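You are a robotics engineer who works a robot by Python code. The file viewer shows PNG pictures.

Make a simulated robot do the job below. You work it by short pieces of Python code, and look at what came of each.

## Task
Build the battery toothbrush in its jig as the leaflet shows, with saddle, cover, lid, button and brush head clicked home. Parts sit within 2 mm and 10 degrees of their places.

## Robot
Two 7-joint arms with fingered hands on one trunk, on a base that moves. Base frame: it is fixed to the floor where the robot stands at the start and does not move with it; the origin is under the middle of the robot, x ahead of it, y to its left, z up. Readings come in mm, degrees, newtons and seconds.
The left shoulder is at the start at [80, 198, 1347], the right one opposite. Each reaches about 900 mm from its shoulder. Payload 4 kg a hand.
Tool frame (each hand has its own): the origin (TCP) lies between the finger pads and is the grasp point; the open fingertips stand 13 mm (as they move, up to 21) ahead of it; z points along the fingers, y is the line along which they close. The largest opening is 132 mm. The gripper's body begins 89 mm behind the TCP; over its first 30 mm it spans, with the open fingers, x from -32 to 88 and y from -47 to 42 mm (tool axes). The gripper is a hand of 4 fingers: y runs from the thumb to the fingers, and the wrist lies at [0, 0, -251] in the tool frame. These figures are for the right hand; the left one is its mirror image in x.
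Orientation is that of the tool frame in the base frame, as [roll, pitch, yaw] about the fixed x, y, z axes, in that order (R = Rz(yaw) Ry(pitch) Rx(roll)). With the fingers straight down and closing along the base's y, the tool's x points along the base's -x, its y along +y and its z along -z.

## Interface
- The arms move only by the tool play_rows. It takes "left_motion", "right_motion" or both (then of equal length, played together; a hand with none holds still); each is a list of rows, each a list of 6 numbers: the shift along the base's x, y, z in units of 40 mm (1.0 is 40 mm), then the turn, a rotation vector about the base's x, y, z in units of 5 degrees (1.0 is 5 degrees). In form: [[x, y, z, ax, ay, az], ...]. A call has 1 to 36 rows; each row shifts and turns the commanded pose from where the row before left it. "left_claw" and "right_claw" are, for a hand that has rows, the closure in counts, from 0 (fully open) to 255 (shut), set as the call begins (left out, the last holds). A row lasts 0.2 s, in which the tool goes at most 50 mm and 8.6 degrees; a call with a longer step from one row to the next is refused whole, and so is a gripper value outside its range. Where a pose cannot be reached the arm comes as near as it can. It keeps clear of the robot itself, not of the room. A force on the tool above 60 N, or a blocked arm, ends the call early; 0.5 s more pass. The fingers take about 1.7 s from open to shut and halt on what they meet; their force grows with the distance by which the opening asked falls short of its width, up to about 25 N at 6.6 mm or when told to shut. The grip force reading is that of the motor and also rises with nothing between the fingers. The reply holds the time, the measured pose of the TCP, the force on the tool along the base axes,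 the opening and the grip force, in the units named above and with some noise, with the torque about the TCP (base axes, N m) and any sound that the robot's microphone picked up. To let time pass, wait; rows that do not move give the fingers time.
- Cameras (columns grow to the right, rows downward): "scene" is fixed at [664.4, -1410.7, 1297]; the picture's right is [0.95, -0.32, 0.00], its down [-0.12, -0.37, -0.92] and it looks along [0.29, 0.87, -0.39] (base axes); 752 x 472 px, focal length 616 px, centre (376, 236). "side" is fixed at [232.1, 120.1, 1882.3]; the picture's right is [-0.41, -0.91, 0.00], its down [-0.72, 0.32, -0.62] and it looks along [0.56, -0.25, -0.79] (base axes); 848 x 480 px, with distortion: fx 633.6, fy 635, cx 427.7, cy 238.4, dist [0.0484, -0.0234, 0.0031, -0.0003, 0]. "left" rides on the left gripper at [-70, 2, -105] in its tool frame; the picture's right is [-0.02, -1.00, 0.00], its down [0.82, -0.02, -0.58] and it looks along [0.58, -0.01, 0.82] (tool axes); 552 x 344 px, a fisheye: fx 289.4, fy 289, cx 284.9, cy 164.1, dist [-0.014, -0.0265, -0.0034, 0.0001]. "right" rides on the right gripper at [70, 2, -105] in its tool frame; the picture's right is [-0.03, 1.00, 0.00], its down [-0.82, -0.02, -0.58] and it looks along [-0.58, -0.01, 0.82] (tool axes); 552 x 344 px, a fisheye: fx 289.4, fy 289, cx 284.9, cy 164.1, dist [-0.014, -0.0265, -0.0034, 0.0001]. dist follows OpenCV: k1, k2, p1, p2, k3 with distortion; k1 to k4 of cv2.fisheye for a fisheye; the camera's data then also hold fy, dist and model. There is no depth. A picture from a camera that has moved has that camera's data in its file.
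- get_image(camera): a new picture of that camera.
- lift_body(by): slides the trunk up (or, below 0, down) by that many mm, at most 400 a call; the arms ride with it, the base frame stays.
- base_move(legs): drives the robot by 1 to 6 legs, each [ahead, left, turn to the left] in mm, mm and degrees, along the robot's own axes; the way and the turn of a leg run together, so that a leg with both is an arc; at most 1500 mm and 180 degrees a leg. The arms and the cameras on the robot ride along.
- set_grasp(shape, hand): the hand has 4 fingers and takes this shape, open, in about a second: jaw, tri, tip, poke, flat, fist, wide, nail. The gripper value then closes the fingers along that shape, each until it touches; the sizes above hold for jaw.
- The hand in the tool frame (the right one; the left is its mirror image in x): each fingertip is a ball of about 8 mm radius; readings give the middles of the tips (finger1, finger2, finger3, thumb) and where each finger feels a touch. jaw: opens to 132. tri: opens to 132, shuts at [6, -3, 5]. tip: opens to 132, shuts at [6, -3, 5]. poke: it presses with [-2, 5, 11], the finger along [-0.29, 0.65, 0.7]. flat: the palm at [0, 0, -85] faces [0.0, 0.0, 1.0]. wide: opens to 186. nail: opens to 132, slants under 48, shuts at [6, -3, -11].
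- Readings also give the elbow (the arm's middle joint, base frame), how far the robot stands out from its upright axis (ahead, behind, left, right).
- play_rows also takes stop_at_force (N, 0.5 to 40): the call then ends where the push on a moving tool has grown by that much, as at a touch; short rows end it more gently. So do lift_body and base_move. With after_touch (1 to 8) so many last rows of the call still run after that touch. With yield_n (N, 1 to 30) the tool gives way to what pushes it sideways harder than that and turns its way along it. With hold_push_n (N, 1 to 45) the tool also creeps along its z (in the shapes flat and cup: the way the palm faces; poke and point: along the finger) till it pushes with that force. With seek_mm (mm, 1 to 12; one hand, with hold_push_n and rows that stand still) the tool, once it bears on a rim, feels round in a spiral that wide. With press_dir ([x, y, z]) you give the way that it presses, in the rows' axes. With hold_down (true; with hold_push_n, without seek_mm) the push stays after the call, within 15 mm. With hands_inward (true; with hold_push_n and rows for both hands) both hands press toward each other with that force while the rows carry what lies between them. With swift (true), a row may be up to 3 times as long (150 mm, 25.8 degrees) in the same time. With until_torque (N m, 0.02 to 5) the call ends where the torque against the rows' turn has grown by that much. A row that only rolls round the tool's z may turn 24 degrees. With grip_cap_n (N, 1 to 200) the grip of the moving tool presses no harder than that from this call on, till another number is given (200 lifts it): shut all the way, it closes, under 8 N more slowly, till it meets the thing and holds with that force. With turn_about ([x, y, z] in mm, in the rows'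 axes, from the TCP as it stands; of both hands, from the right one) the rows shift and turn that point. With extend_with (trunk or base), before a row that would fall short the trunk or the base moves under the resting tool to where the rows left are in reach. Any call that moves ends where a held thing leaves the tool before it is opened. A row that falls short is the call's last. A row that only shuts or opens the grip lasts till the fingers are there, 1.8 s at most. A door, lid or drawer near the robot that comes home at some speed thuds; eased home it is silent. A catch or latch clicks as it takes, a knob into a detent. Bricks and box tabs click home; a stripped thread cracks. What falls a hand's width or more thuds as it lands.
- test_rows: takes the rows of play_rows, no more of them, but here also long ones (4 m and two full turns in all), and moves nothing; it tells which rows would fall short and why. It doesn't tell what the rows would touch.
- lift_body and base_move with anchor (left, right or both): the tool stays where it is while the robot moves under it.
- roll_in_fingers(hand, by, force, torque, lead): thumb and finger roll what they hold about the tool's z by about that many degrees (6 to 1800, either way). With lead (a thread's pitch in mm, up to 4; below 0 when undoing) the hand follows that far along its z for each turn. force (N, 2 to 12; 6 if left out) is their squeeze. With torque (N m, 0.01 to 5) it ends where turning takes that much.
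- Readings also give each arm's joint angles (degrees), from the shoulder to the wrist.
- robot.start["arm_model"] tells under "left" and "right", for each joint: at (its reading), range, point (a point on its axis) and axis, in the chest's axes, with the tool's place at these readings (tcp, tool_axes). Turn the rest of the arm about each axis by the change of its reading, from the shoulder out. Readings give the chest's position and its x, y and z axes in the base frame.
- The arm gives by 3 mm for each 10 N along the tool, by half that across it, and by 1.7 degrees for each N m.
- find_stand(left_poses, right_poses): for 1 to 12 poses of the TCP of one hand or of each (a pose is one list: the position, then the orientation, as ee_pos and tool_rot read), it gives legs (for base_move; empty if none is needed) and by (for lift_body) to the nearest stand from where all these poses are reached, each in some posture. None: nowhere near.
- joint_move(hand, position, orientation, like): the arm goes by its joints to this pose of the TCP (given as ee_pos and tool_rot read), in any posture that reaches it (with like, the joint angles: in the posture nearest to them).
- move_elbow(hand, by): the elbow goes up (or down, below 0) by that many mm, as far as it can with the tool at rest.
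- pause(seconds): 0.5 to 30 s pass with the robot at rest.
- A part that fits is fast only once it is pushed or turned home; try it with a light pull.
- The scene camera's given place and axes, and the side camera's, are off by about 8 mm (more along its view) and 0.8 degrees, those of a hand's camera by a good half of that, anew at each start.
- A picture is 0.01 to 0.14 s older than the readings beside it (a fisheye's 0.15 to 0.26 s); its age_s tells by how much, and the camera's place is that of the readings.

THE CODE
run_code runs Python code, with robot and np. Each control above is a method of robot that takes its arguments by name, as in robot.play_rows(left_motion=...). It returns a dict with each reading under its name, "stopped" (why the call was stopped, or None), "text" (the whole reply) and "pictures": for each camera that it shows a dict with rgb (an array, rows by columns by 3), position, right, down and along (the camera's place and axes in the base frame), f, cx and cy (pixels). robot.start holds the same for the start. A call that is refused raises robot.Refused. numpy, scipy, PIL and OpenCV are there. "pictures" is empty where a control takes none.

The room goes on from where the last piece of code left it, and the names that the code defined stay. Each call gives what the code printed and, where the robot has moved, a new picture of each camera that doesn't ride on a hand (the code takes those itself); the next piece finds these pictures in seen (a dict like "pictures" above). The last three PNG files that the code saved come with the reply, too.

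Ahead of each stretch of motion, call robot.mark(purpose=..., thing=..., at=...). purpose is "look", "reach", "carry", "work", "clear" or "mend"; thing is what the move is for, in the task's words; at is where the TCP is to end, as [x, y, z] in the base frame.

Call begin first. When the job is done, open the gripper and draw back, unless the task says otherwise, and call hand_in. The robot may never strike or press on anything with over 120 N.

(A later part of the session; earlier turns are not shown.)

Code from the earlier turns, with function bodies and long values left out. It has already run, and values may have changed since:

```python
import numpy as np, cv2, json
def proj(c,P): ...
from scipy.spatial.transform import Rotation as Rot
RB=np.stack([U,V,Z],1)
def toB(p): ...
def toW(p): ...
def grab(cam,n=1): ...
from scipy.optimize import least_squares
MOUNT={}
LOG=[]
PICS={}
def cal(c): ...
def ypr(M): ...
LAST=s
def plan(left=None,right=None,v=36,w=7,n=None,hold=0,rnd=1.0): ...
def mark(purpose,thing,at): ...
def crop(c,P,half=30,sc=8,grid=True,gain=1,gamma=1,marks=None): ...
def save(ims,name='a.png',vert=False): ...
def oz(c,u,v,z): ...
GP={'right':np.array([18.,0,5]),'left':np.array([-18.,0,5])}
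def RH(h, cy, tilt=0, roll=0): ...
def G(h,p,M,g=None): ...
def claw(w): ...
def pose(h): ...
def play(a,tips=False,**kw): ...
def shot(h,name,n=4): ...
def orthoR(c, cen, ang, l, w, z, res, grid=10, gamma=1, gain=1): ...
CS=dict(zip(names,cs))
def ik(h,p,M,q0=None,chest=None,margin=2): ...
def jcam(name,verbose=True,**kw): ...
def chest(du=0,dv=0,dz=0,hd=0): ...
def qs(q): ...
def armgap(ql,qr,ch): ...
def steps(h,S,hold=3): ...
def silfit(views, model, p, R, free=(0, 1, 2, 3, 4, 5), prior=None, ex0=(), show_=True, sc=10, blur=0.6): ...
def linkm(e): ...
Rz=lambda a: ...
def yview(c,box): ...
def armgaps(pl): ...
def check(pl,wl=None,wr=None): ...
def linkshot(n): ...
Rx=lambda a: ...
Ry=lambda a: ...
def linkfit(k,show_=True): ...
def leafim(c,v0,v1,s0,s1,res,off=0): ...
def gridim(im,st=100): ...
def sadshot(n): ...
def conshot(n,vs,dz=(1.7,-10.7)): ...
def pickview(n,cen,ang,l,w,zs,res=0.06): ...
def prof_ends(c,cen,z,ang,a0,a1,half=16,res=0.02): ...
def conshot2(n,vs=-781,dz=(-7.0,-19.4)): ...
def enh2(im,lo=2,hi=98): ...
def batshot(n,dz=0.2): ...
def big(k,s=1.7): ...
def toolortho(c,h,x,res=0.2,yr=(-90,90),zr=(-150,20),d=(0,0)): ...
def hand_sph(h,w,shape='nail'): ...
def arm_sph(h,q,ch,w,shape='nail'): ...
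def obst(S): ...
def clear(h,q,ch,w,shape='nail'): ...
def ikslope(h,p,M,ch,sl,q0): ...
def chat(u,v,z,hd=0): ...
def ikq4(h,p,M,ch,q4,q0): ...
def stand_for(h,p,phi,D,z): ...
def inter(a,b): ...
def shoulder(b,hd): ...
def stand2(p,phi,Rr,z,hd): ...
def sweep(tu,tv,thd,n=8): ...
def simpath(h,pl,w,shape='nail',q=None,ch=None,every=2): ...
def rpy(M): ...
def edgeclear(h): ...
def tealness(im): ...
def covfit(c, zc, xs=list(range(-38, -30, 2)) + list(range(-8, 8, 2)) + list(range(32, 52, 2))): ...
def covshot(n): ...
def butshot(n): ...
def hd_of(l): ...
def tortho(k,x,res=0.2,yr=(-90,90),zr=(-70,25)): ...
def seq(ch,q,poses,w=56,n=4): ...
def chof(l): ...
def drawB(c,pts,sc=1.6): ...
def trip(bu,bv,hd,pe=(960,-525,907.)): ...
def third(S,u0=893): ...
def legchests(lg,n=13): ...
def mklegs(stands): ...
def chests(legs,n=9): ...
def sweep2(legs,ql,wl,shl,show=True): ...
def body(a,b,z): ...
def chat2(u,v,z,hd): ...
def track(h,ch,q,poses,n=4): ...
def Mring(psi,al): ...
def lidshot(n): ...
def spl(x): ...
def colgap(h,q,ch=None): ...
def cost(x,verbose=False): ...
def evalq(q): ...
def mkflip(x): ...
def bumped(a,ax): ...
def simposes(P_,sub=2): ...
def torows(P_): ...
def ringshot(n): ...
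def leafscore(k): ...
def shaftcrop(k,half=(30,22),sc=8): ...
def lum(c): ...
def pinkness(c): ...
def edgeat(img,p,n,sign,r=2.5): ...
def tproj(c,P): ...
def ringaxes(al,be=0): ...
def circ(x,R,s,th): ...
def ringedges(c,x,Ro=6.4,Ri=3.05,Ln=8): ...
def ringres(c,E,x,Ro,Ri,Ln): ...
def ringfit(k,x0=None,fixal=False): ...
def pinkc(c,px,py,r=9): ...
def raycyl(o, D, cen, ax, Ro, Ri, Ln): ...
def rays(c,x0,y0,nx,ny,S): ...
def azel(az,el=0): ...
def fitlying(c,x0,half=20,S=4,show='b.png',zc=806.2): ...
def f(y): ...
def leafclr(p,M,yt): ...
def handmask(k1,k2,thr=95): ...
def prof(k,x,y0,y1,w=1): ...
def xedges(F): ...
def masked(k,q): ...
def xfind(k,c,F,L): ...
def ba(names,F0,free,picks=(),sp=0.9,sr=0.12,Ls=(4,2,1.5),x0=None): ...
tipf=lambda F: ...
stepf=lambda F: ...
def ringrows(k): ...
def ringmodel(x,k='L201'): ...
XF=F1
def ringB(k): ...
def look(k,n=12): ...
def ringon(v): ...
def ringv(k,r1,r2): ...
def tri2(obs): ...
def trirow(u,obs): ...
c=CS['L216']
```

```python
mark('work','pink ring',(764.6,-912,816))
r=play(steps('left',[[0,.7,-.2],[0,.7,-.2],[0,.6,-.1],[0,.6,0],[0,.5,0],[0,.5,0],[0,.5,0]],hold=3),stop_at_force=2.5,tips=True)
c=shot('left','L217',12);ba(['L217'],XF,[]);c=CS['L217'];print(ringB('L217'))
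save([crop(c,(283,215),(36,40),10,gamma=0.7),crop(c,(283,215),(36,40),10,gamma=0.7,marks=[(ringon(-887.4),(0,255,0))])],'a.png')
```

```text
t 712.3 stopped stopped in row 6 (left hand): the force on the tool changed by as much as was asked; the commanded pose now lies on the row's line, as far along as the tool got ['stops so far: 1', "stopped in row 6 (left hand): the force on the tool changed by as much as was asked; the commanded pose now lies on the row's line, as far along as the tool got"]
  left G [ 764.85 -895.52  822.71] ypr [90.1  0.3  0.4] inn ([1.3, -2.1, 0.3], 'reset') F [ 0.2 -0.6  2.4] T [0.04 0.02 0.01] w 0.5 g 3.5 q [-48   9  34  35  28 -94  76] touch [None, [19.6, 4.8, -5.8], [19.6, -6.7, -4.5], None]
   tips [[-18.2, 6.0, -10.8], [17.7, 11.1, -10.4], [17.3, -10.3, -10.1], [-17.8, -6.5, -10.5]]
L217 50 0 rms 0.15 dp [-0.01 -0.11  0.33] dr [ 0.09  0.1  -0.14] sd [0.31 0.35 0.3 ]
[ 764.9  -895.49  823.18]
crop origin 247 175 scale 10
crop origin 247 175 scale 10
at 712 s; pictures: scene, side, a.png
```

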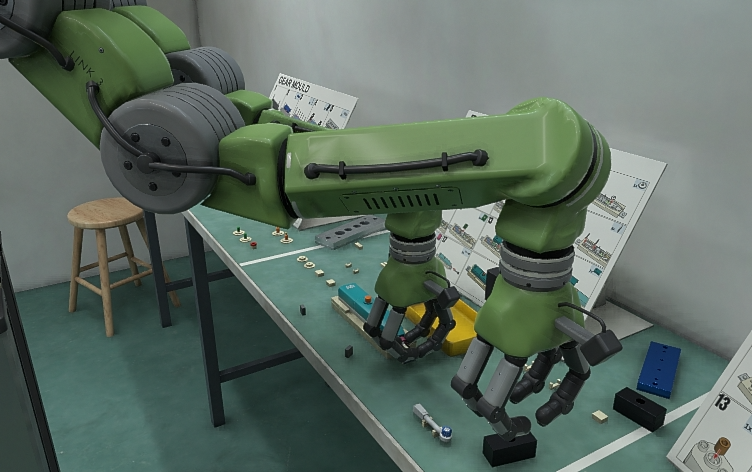

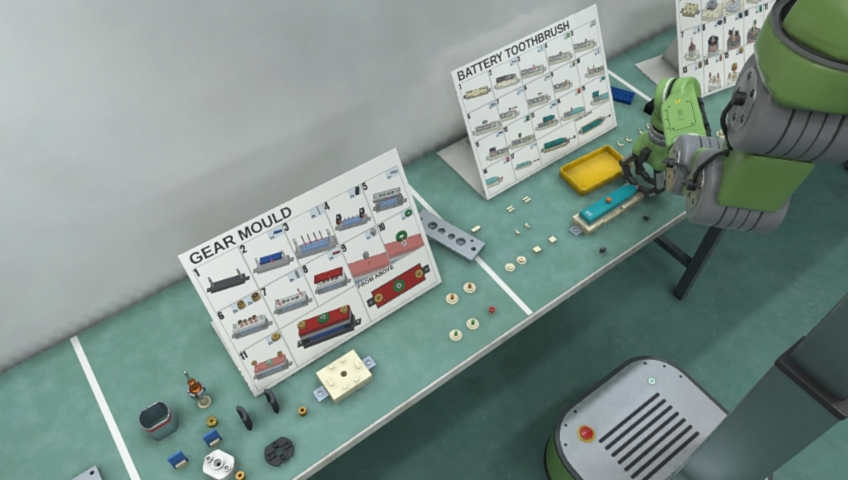

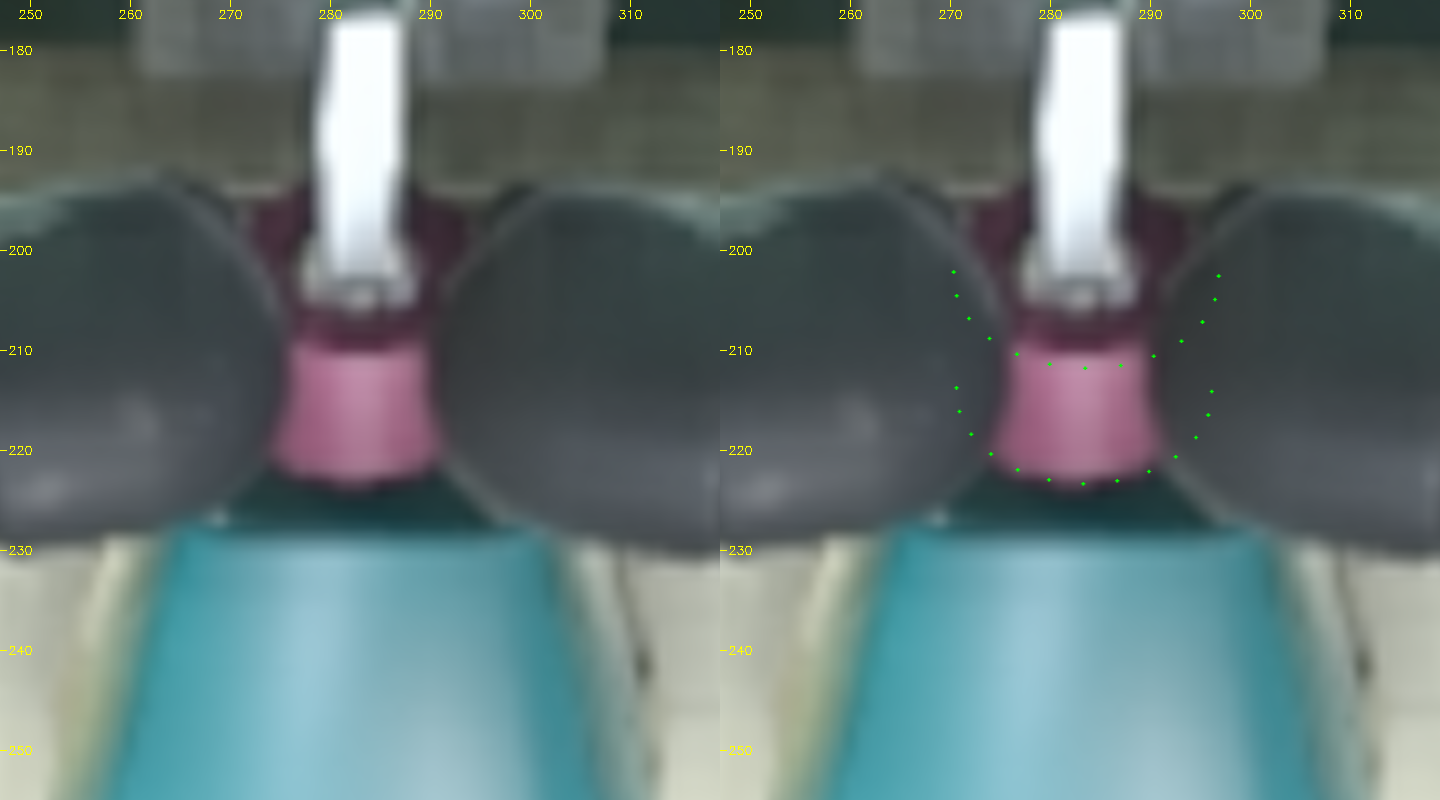

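```python
mark('clear','pink ring',(764.6,-915,830))
r=play(steps('left',[[0,0,0],[0,0,0],[0,-.5,2],[0,-1.5,5],[0,-2,7]],hold=2),left_claw=claw(12),tips=True)
c=shot('left','L218',12);PICS['L218']['nomask']=False;ba(['L218'],XF,[]);c=CS['L218'];print(ringB('L218'))
save([crop(c,(283,195),(36,40),10,gamma=0.7),crop(c,(283,195),(36,40),10,gamma=0.7,marks=[(ringon(-887.4),(0,255,0))])],'a.png');save([big('L218',2)],'b.png')
```

```text
t 714.4 stopped None ['stops so far: 1']
  left G [ 764.42 -899.98  835.32] ypr [90.   0.3  0.4] inn [-0.8, -1.1, -1.2] F [-0.4 -0.1  0.4] T [0.   0.   0.01] w 12.3 g 0.1 q [-48   8  36  36  29 -96  77] touch None
   tips [[-18.1, 14.2, -11.2], [17.5, 14.1, -10.1], [17.5, -13.9, -10.7], [-17.7, -14.5, -10.4]]
L218 56 0 rms 0.19 dp [0.33 0.22 0.24] dr [ 0.04  0.23 -0.08] sd [0.39 0.18 0.35]
[ 764.5  -899.71  835.62]
crop origin 247 155 scale 10
crop origin 247 155 scale 10
at 714 s; pictures: scene, side, a.png, b.png
```

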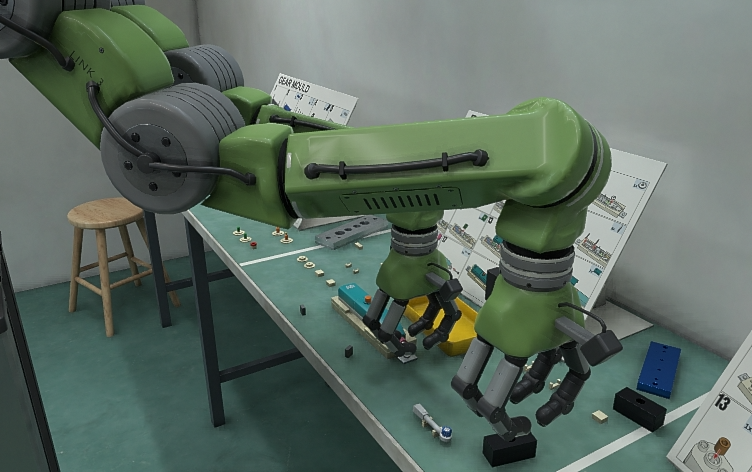

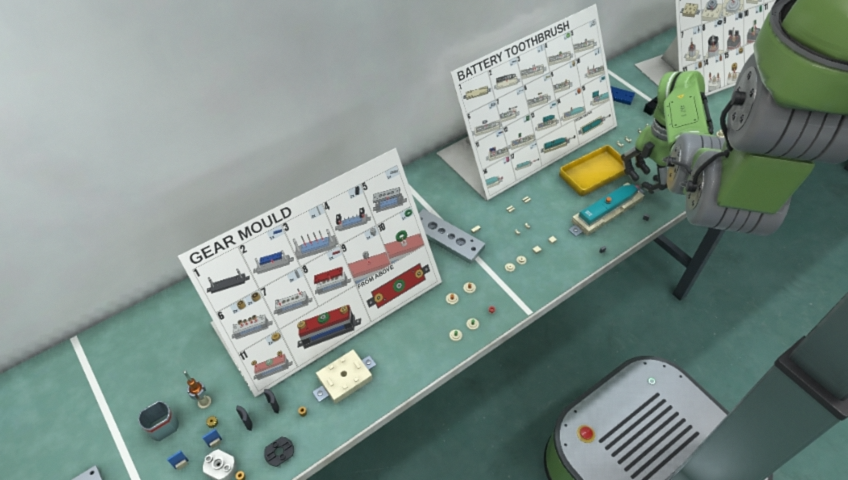

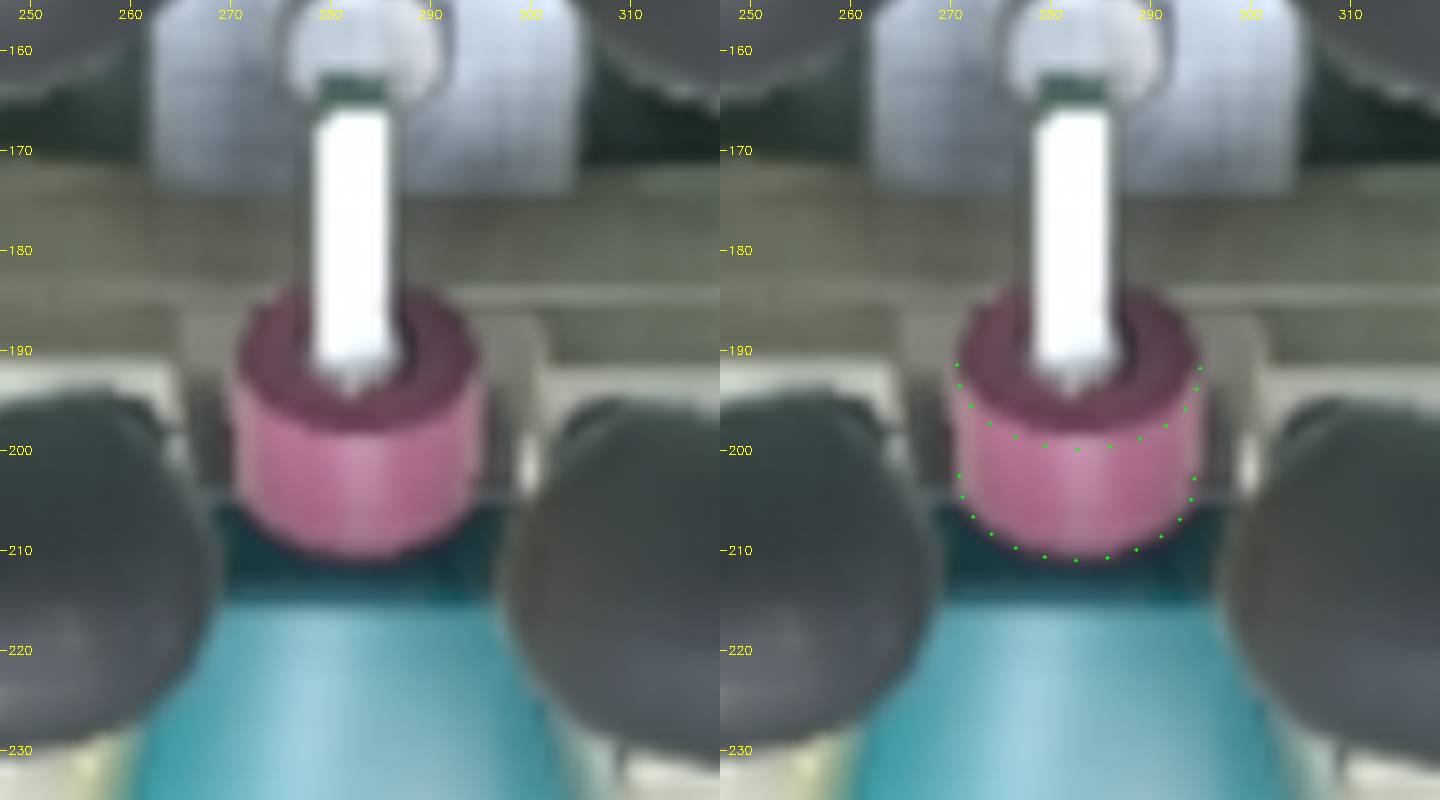

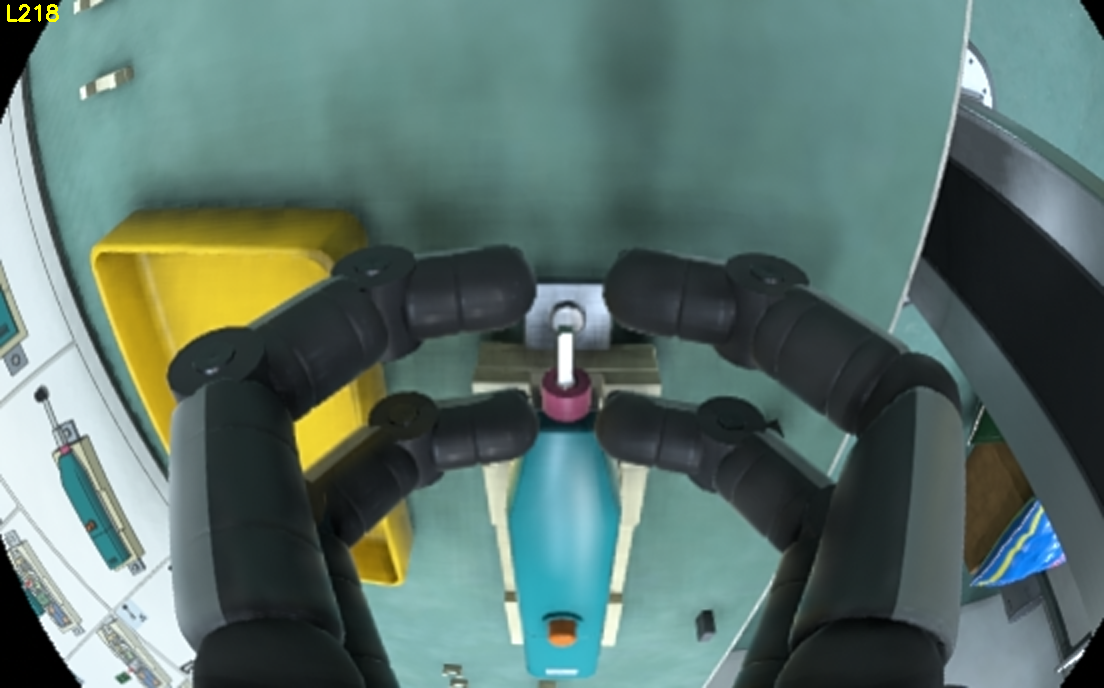

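```python
c=shot('right','R126',14)
s=grab('scene',16);PICS['SC5']=s
save([big('R126',2)],'a.png')
save([crop(c,np.array([710,-1050,811.]),(30,45),8,gamma=0.8),crop(s,np.array([710,-1050,811.]),(30,30),12,gamma=0.8)],'b.png')
save([orthoR(CS['L201'],(710,-1010),90,(-25,20),(-20,20),817,0.1,grid=5),orthoR(c,(710,-1050),90,(-55,55),(-25,25),811,0.15,grid=10)],'c.png')
```

```text
crop origin 255 168 scale 8
crop origin 402 392 scale 12
at 714 s; pictures: a.png, b.png, c.png
```

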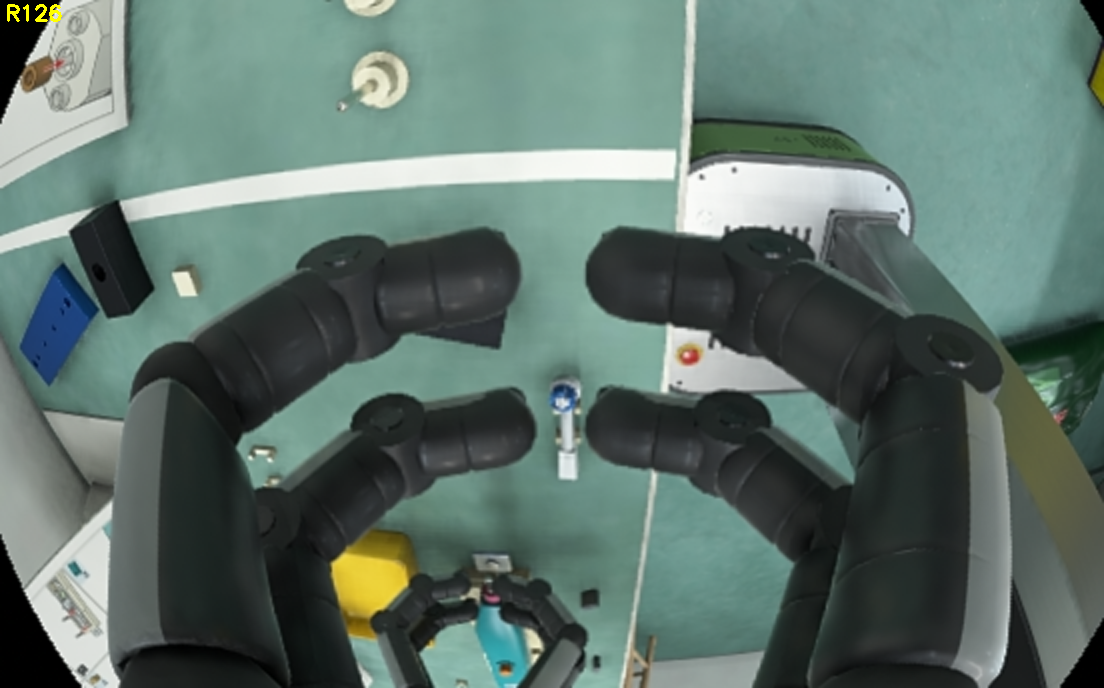

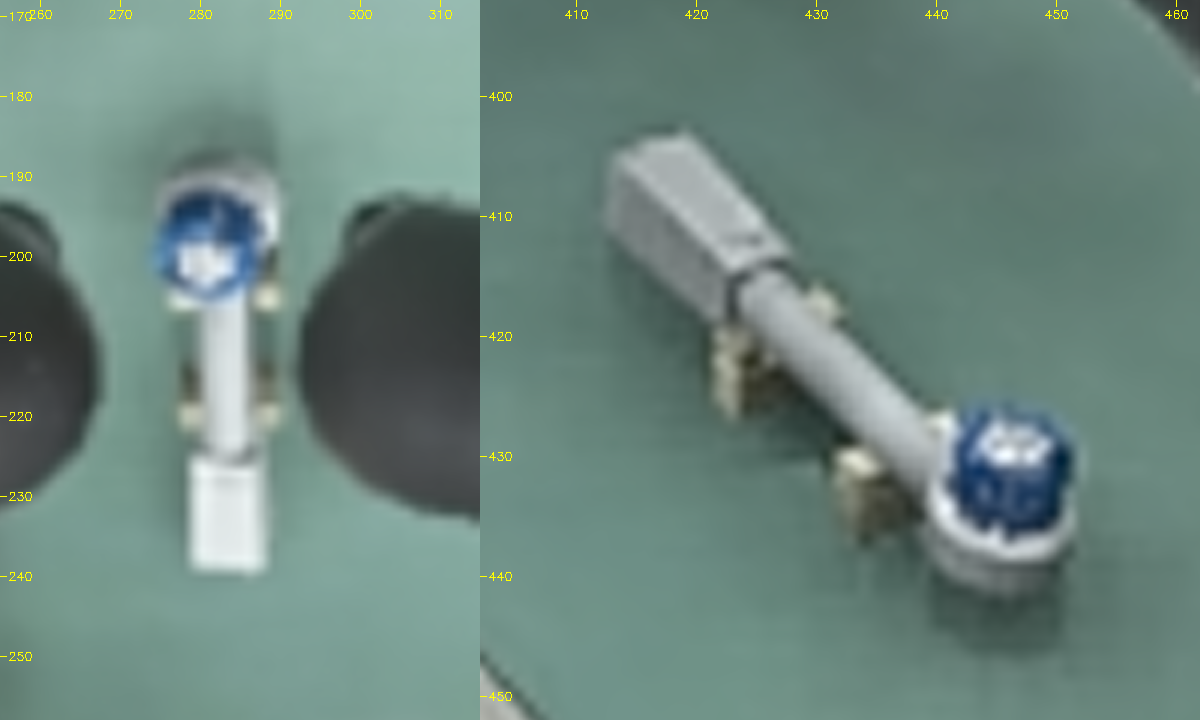

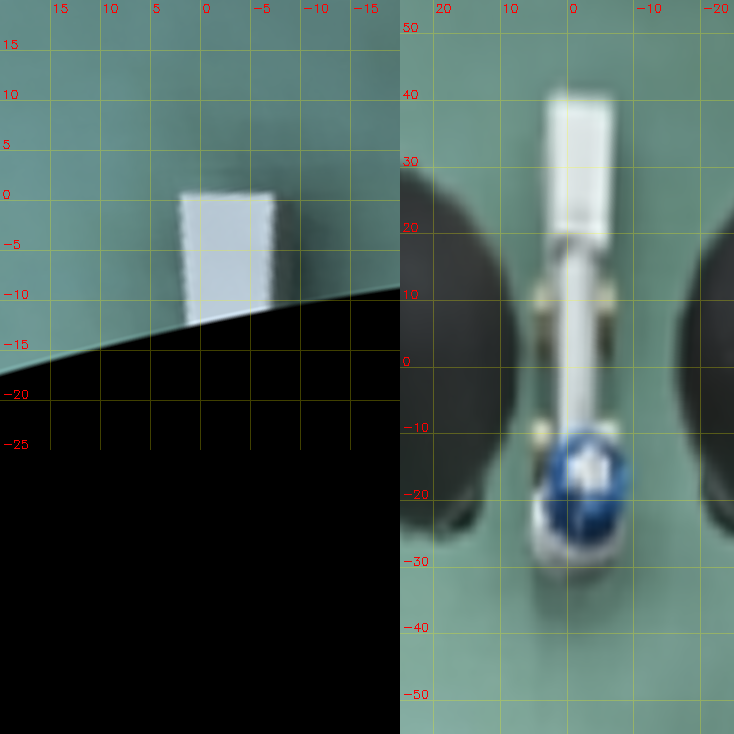

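```python
RHD=np.array([-18,0,-6.5]);GP['right']=RHD;Mr=RH('right',270)
print((Mr@RHD).round(1))
ML=RH('left',172)
WL=[G('left',(764.5,-897,862),RH('left',266)),G('left',(772,-830,878),RH('left',225)),(np.array([778,-762,868.]),ML)]
WR=[G('right',(711,-1100,890),Mr),G('right',(712,-1021,845),Mr)]
pl=plan(left=WL,right=WR,v=24,w=6,hold=3);check(pl,wl=12,wr=20)
ql=simpath('left',pl,12,every=4);qr=simpath('right',pl,20,every=4)
ch=chest()
seq=[WR[-1],G('right',(712,-1018.5,811.5),Mr),G('right',(712,-1018.5,835),Mr),G('right',(764.6,-935,825),Mr),G('right',(764.6,-904,820.5),Mr)]
Q,e=track('right',ch,qr,seq);print(e,[qs(x) for x in Q[::4]])
```

```text
[ 0.  18.   6.5]
22 rows; every row is in reach
 hands 141 arms (241, ' -30  -15   44   65   38 -115  -30', '  15  -40   53   75  147  105  -48')
  left tray 15.0 leaf 136
  right tray 96.5 leaf 184
0 [ 765. -917.  834.]  -48    8   38   36   29  -98   77 0.0 {'arm_gm': 447, 'arm_tb': 253, 'arm_wall': 331, 'h_gm': 142, 'h_gus': 599, 'h_wall': 316, 'zmin': 1038}
4 [ 762. -885.  862.]  -45   -2   45   45   34 -107   58 0.0 {'arm_gm': 434, 'arm_tb': 268, 'arm_wall': 332, 'h_gm': 153, 'h_gus': 570, 'h_wall': 316, 'zmin': 1065}
8 [ 760. -844.  870.]  -41  -10   48   54   36 -112   33 0.0 {'arm_gm': 419, 'arm_tb': 274, 'arm_wall': 334, 'h_gm': 160, 'h_gus': 530, 'h_wall': 323, 'zmin': 1062}
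12 [ 768. -807.  870.]  -37  -13   47   59   37 -113    5 0.0 {'arm_gm': 404, 'arm_tb': 267, 'arm_wall': 326, 'h_gm': 161, 'h_gus': 482, 'h_wall': 329, 'zmin': 1056}
16 [ 776. -771.  868.]  -31  -15   45   64   38 -115  -23 0.0 {'arm_gm': 384, 'arm_tb': 259, 'arm_wall': 318, 'h_gm': 160, 'h_gus': 440, 'h_wall': 326, 'zmin': 1051}
20 [ 778. -762.  868.]  -30  -15   44   65   38 -115  -30 0.0 {'arm_gm': 375, 'arm_tb': 257, 'arm_wall': 316, 'h_gm': 157, 'h_gus': 431, 'h_wall': 324, 'zmin': 1050}
21 [ 778. -762.  868.]  -30  -15   44   65   38 -115  -30 0.0 {'arm_gm': 375, 'arm_tb': 257, 'arm_wall': 316, 'h_gm': 157, 'h_gus': 431, 'h_wall': 324, 'zmin': 1050}
0 [  709. -1179.   912.]   40  -34   65   66  139  120  -80 0.0 {'arm_gm': 705, 'arm_tb': 367, 'arm_wall': 385, 'h_gm': 259, 'h_gus': 865, 'h_wall': 371, 'zmin': 1082}
4 [  710. -1147.   897.]   35  -37   63   70  141  117  -74 0.0 {'arm_gm': 702, 'arm_tb': 348, 'arm_wall': 384, 'h_gm': 237, 'h_gus': 834, 'h_wall': 370, 'zmin': 1074}
8 [  711. -1113.   880.]   29  -39   60   72  142  114  -67 0.0 {'arm_gm': 694, 'arm_tb': 330, 'arm_wall': 383, 'h_gm': 217, 'h_gus': 801, 'h_wall': 369, 'zmin': 1066}
12 [  711. -1080.   862.]   23  -40   57   74  144  110  -59 0.0 {'arm_gm': 685, 'arm_tb': 315, 'arm_wall': 383, 'h_gm': 202, 'h_gus': 770, 'h_wall': 369, 'zmin': 1056}
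16 [  712. -1047.   843.]   17  -40   53   75  146  106  -50 0.0 {'arm_gm': 653, 'arm_tb': 302, 'arm_wall': 382, 'h_gm': 192, 'h_gus': 738, 'h_wall': 368, 'zmin': 1047}
20 [  712. -1039.   838.]   15  -40   53   75  147  105  -48 0.0 {'arm_gm': 645, 'arm_tb': 299, 'arm_wall': 382, 'h_gm': 190, 'h_gus': 730, 'h_wall': 368, 'zmin': 1042}
21 [  712. -1039.   838.]   15  -40   53   75  147  105  -48 0.0 {'arm_gm': 645, 'arm_tb': 299, 'arm_wall': 382, 'h_gm': 190, 'h_gus': 730, 'h_wall': 368, 'zmin': 1042}
3.17715077117643e-05 ['  15  -40   53   75  147  105  -48', '  15  -36   48   71  150   99  -45', '  15  -39   51   74  148  103  -47', '  -3  -28   47   66  148  103  -29', '  -9  -27   46   66  148  102  -23']
at 714 s; pictures: scene, side
```

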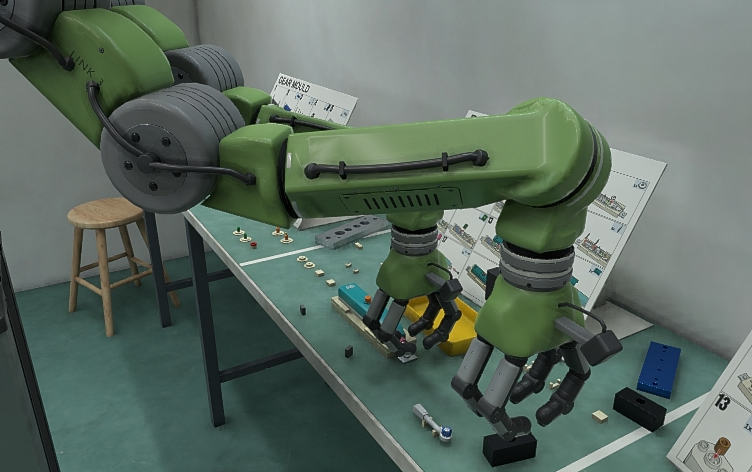

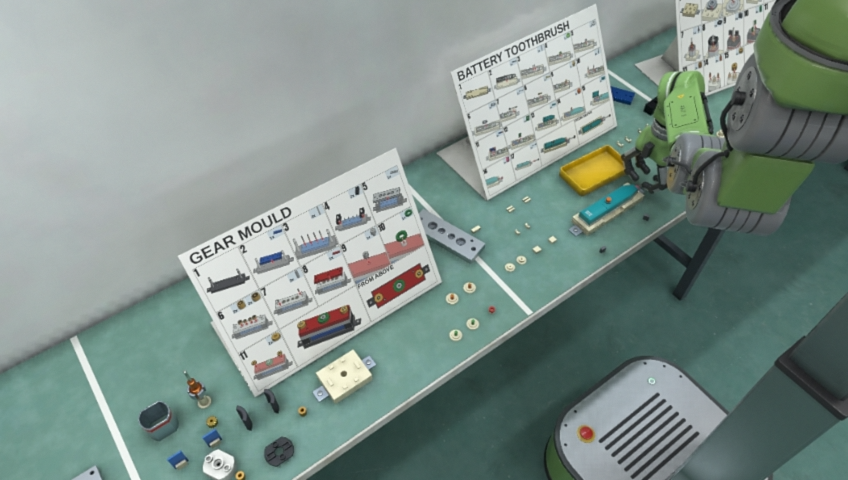

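```python
for i,r_ in enumerate(LOG):
    q=r_['right_joint angles']
    if q[1]<-37 and (i==0 or abs(LOG[i-1]['right_joint angles'][1]-q[1])>0.8): print(r_['time'],qs(q),(r_['stopped'] or '')[:90])
print(round(armgap(ql,Q[-1],ch)),round(armgap(ql,Q[-5],ch)))
# where would the shaft tip and the socket's mouth fall in the left picture?
def campose(h,p,M):
    c=dict(PICS['L218' if h=='left' else 'R126']);p0,R0=MOUNT[h];c['position']=toW(p+M@p0);Rc=RB@M@R0;c['right'],c['down'],c['along']=Rc[:,0],Rc[:,1],Rc[:,2];return cal(c)
for cy,p in ((172,(778,-762,868.)),(160,(778,-775,862.)),(150,(778,-775,862.)),(180,(790,-780,862.))):
    cc=campose('left',np.array(p),RH('left',cy));d=toB(cc['position'])-[764.6,-912,820.5]
    q2,_=ik('left',np.array(p),RH('left',cy),ql,ch)
    print(cy,p,proj(cc,toW([764.6,-912,820.5])).round(),np.linalg.norm(d).round(),np.degrees(np.arctan2(d[1],d[0])).round(),np.degrees(np.arcsin(d[2]/np.linalg.norm(d))).round(),round(armgap(q2,Q[-1],ch)))
```

```text
3.4    0  -63   94   87  106  164   16 
38.6    8  -45   79   86  126  150  -18 
44.8   -2  -40   74   84  130  147  -19 
73.5    4  -38   67   77  140  135  -51 
76.2    4  -39   69   76  140  135  -51 
116.9  -19  -41   49   99  141  121   33 
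176.7  -10  -43   34  112  159  102   27 
220.7  -10  -45   42  119  150  120   21 
275.6    3  -40   80   77  123  163  -69 
514.4    4  -44   64   80  136  126  -49 stopped in row 11 (right hand): the arm was blocked (arm near the robot's body); the comma
161 192
172 (778, -762, 868.0) [[ 78. 133.]] 228.0 111.0 41.0 161
160 (778, -775, 862.0) [[101. 168.]] 225.0 109.0 40.0 148
150 (778, -775, 862.0) [[118. 192.]] 232.0 106.0 39.0 148
180 (790, -780, 862.0) [[79. 93.]] 202.0 110.0 46.0 144
at 714 s; pictures: none, as the robot has not moved
```

```python
ML=RH('left',178)
WL=[G('left',(764.5,-897,862),RH('left',266)),G('left',(774,-835,876),RH('left',228)),(np.array([785,-770,864.]),ML)]
WR=[G('right',(711,-1105,868),Mr),G('right',(712,-1021,840),Mr)]
pl=plan(left=WL,right=WR,v=24,w=6,hold=3);check(pl,wl=12,wr=20)
mark('reach','brush head',WR[-1][0])
r=play(pl,right_claw=claw(19),tips=True)
c=shot('right','R127',12);cl=shot('left','L219',12)
save([big('R127',2)],'a.png');save([big('L219',2)],'b.png')
```

```text
21 rows; every row is in reach
 hands 141 arms (242, ' -31  -13   43   63   37 -114  -24', '  15  -40   52   74  147  104  -48')
  left tray 15.0 leaf 136
  right tray 94.6 leaf 182
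t 718.8 stopped None ['stops so far: 1']
  left G [ 803.12 -769.9   871.42] ypr [-1.7 -0.2  0.4] inn [0.4, 0.5, 0.9] F [ 0.1 -0.1  0.1] T [-0.05 -0.02  0.02] w 12.3 g 0.1 q [ -31  -13   45   60   37 -113  -24] touch None
   tips [[-18.1, 14.2, -11.2], [17.5, 14.1, -10.1], [17.5, -13.9, -10.7], [-17.7, -14.5, -10.4]]
  right G [  712.01 -1020.4    840.68] ypr [-90.    0.1   0.2] inn [0.0, 1.1, 1.1] F [-0.7 -0.1  0. ] T [-0.01 -0.01 -0.02] w 16.6 g 0.0 q [ 16 -39  51  74 147 105 -48] touch None
   tips [[17.8, 16.2, -10.1], [-18.1, 18.4, -10.2], [-17.8, -17.8, -11.3], [17.5, -16.5, -10.4]]
at 719 s; pictures: scene, side, a.png, b.png
```

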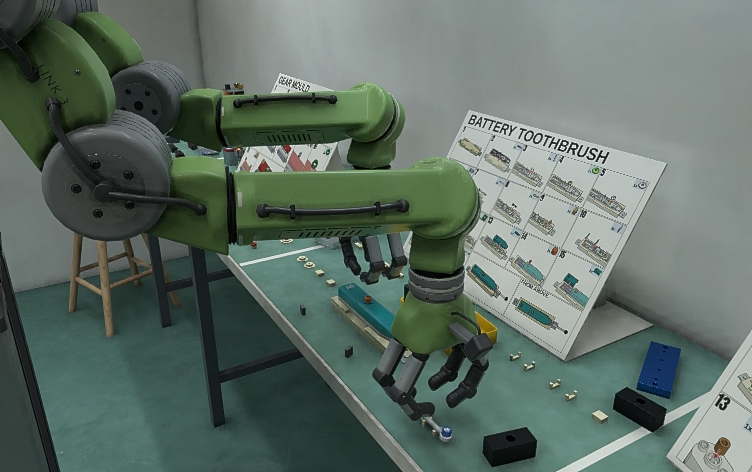

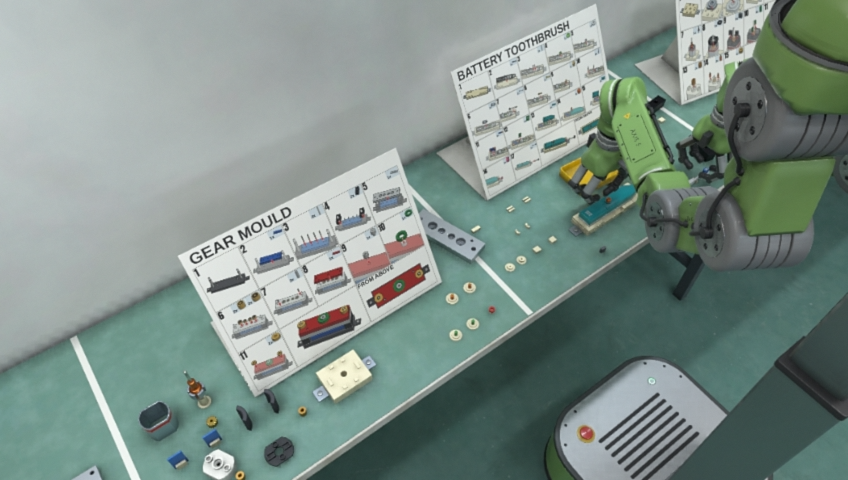

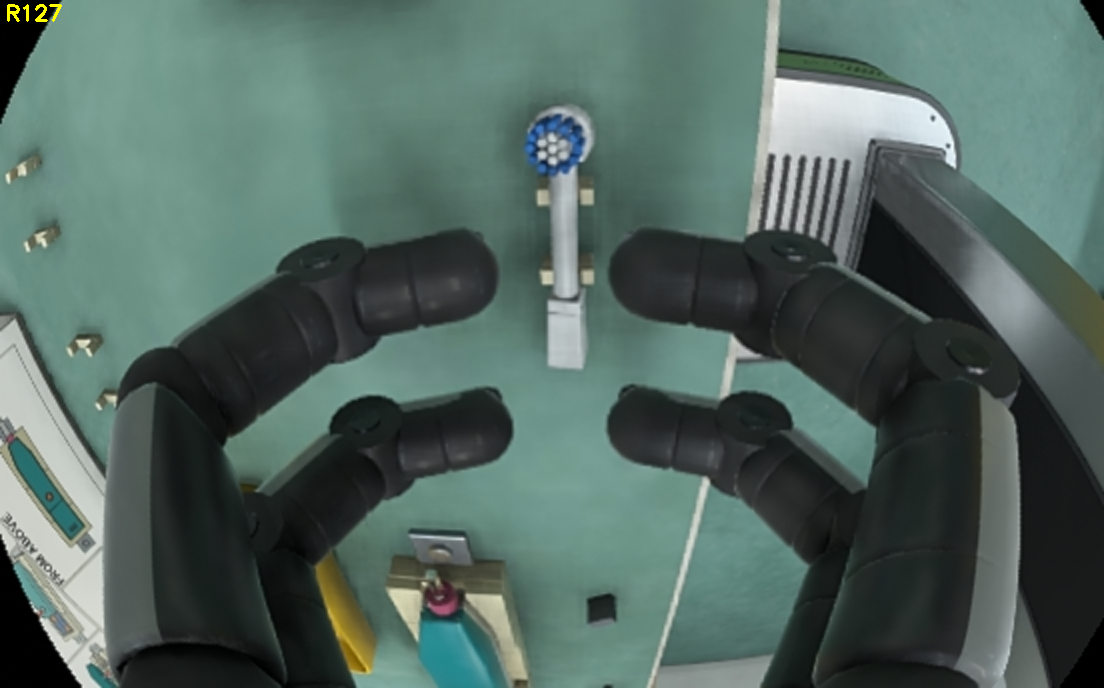

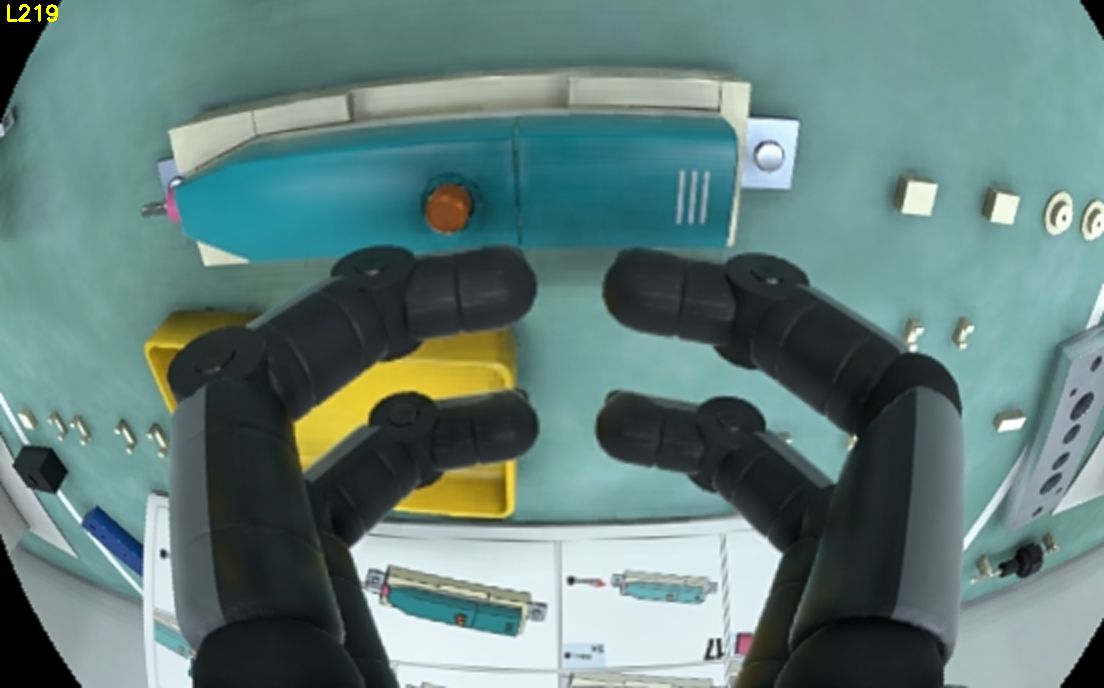

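```python
PICS['R127']['nomask']=True;PICS['L219']['nomask']=True
c=jcam('R127');cl=jcam('L219')
save([crop(c,(282,120),(26,74),7,gamma=0.9),crop(cl,(14,64),(16,16),16,gamma=0.8),crop(cl,(76,104),(16,16),16,gamma=0.8)],'a.png')
save([leafim(cl,-700,-1029,0,80,0.25),leafim(c,-700,-1029,0,80,0.25)],'b.png',vert=True)
```

```text
R127 n 37 rms 0.11 dp [-0.54  1.56 -0.07] dr [0.04 0.   0.03]
L219 n 48 rms 0.15 dp [ 1.45 -0.35  0.31] dr [ 0.25  0.   -0.12]
crop origin 256 46 scale 7
crop origin -2 48 scale 16
crop origin 60 88 scale 16
at 719 s; pictures: a.png, b.png
```

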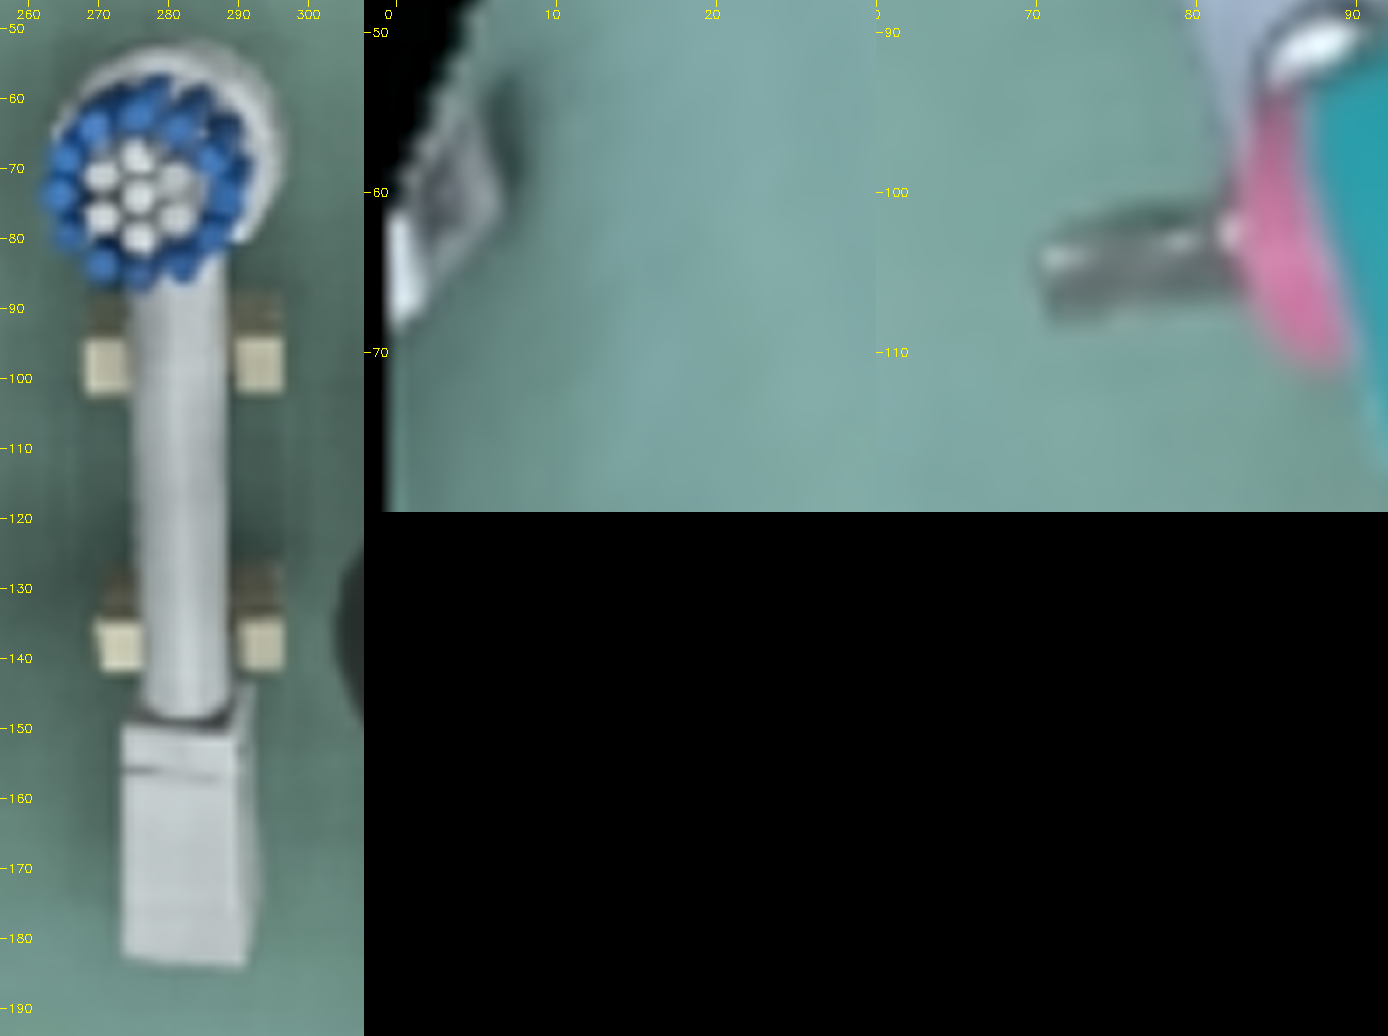

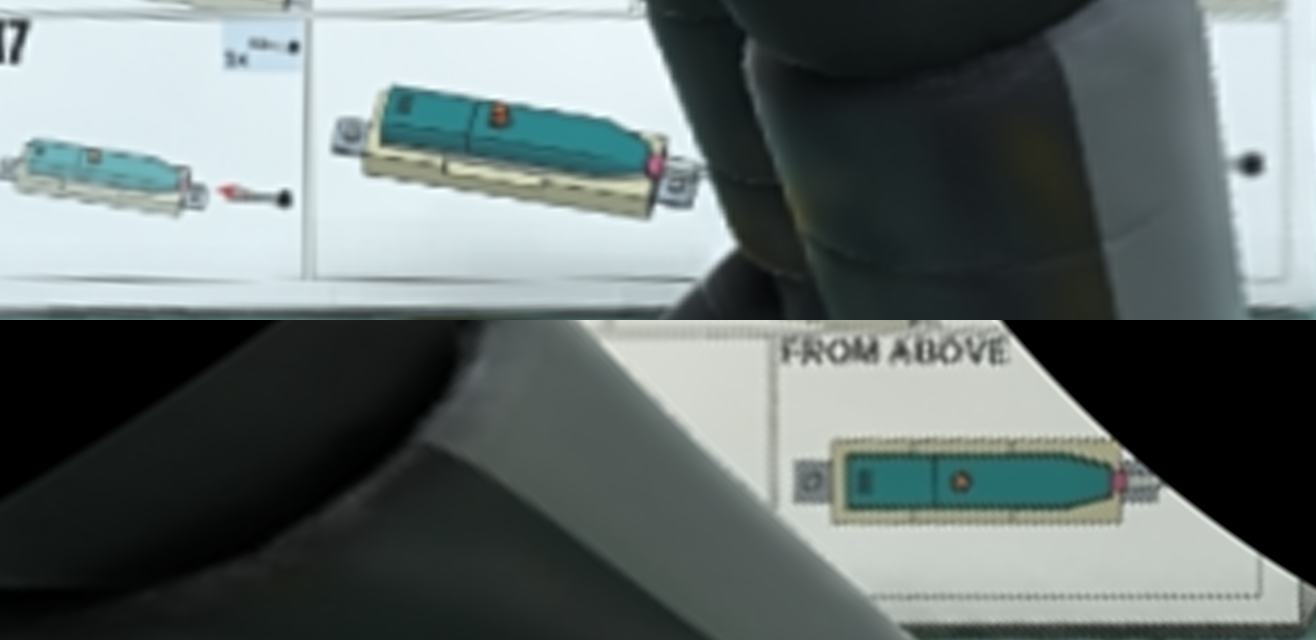

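```python
save([crop(CS['L201'],(412,16),(18,18),16,gamma=0.8),crop(c,(283,168),(18,26),14,gamma=1.2)],'a.png')
```

```text
crop origin 394 -2 scale 16
crop origin 265 142 scale 14
at 719 s; pictures: a.png
```

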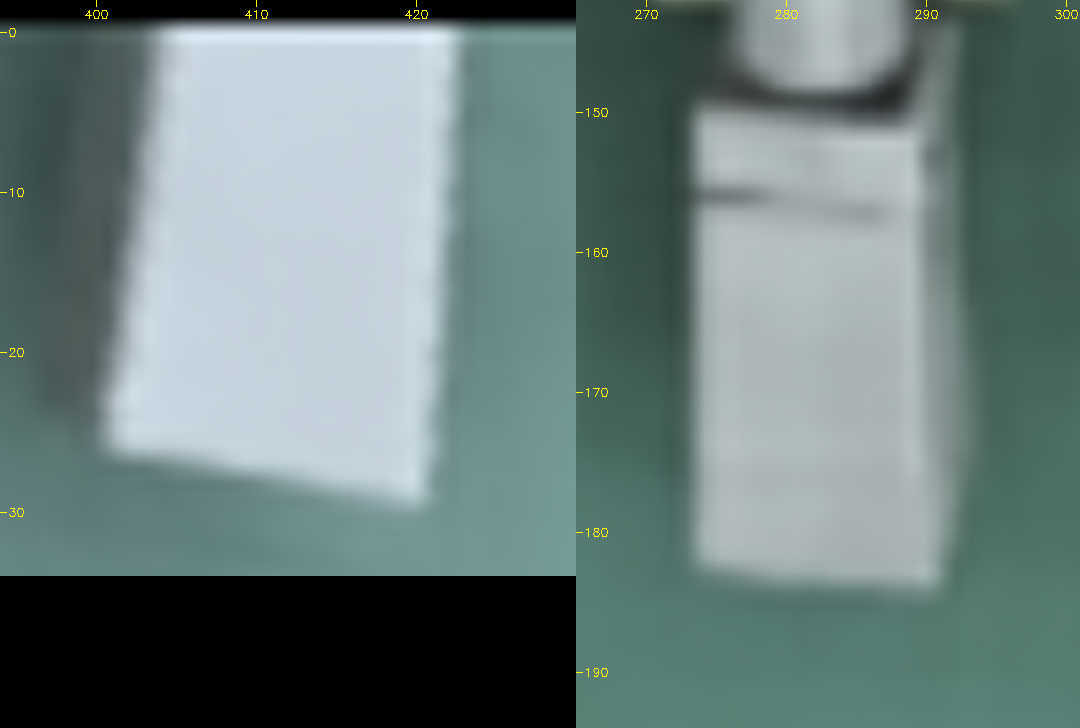

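```python
def headframe(x):
    # x: u,v,z of mouth centre, yaw, pitch, roll ; axes: e_u (side), e_v (towards mouth), e_z
    return np.array(x[:3]),Rot.from_euler('ZXY',x[3:6],degrees=True).as_matrix()
def hp(x,a,b,c_): p,R=headframe(x);return p+R@np.array([a,b,c_])
def f(y):
    x=y[:6];w1,h1,w2,h2,L=y[6:11];o=[]
    for k,P,q,sd in (('R127',(w1,0,h1),(273.4,182.6),.3),('R127',(-w1,0,h1),(291.1,184.0),.3),('R127',(w2,-L,h2),(273.4,149.4),.3),('R127',(-w2,-L,h2),(289.6,151.3),.3),('R127',(-w1,0,-h1),(293.6,174),.7),('R127',(-w2,-L,-h2),(292.4,143.5),.7),
                   ('L201',(w1,0,h1),(400.2,26.2),.4),('L201',(-w1,0,h1),(420.7,29.8),.4),('L201',(w1,0,-h1),(395.8,23.3),1.),
                   ('L219',(-w1,0,-h1),(4.6,55),1),('L219',(w1,0,-h1),(6.7,61.3),.7),('L219',(w1,0,h1),(1.5,66.8),.7)):
        o+=list((proj(CS[k],toW(hp(x,*P)))[0]-q)/sd)
    for row,col in ((100,281.45),(140,282.6)):
        P=np.array([hp(x,0,-s,0) for s in np.linspace(20,60,41)]);q=proj(CS['R127'],toW(P));o.append((np.interp(row,q[::-1,1],q[::-1,0])-col)/.3)
    o+=[(w1-h1)/.2,(w2-h2)/.2,x[4]/1.]
    return np.array(o)
o=least_squares(f,[711.5,-1009.5,812,0,0,12,4.7,4.7,4,4,22]);y=o.x;print(y.round(2),np.sqrt(np.diag(np.linalg.inv(o.jac.T@o.jac))).round(2),o.fun.round(1))
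HX=y[:6];HS=y[6:]
for nm,q,z in (('rear post',(271.2,98.4),814),('rear post',(293,98.2),814),('front post',(273,138.3),814),('front post',(293.4,138.2),814),('bristle',(276,74),825),('disc',(280.5,68),814)): print(nm,oz(c,*q,z).round(1))
print('hand',c['tool'][0]+c['tool'][1]@RHD,ypr(c['tool'][1]))
```

```text
[  710.15 -1008.76   808.78    -0.16     0.21     9.83     4.64     4.48     3.96     3.83    19.9 ] [0.11 0.13 0.22 0.22 0.88 1.09 0.08 0.16 0.1  0.18 0.26] [-0.1 -0.5 -0.5  0.6 -0.3  1.2 -0.4 -0.8 -0.1 -0.3 -0.6 -0.9  0.7 -0.6  0.2  0.5  0.8  0.   0.6 -1.8  0.9  0.2  0.6  0.   0.4  0.1  0.8  0.7  0.2]
rear post [  714.3 -1056.4   814. ]
rear post [  705.  -1056.3   814. ]
front post [  714.4 -1036.4   814. ]
front post [  704.9 -1036.3   814. ]
bristle [  711.4 -1071.    825. ]
disc [  709.9 -1070.1   814. ]
hand [  711.43 -1018.78   840.68] [-89.93   0.06   0.25]
at 719 s; pictures: none, as the robot has not moved
```

```python
RHD=np.array([-18,0,-5.8]);GP['right']=RHD;Mt=RH('right',270,-11.5)
print((Mt@np.array([36,0,0.])).round(1))
ch=chest();qr=np.array(LAST['right_joint angles']);ql=np.array(LAST['left_joint angles'])
seq=[pose('right'),G('right',(710.2,-1019,822),Mt),G('right',(710.2,-1019,808.8),Mt),G('right',(710.2,-1019,835),Mt),G('right',(764.6,-935,825),Mt),G('right',(764.6,-906,820.5),Mt)]
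Q,e=track('right',ch,qr,seq);print(e);[print(qs(x)) for x in Q[::4]]
for dv in (0,15,30):
    p=pose('left')[0]+[0,dv,0];q2,_=ik('left',p,ML,ql,ch);print(dv,round(armgap(q2,Q[-1],ch)),proj(campose('left',p,ML),toW([[764.6,-912,820.5],[764.6,-935,820.5]])).round())
for roll in (-8,8):
    p=pose('left')[0];M=RH('left',178,0,roll);q2,_=ik('left',p,M,ql,ch);print('roll',roll,round(armgap(q2,Q[-1],ch)),proj(campose('left',p,M),toW([[764.6,-912,820.5],[764.6,-935,820.5]])).round(),toB(campose('left',p,M)['position']).round())
```

```text
[ -0.  -35.3   7.2]
3.1373712376852114e-05
  16  -39   51   74  147  104  -48
   4  -39   48   74  138  100  -33
   4  -37   46   73  139   97  -32
   4  -40   50   76  137  102  -35
 -12  -26   46   65  135  106  -21
 -17  -24   45   64  135  107  -16
0 107 [[ 73. 106.]
 [ 54. 110.]]
15 122 [[ 60. 109.]
 [ 43. 112.]]
30 137 [[ 48. 111.]
 [ 33. 115.]]
roll -8 79 [[ 53. 121.]
 [ 32. 126.]] [ 710. -782.  967.]
roll 8 134 [[95. 94.]
 [76. 96.]] [ 711. -753.  967.]
at 719 s; pictures: none, as the robot has not moved
```

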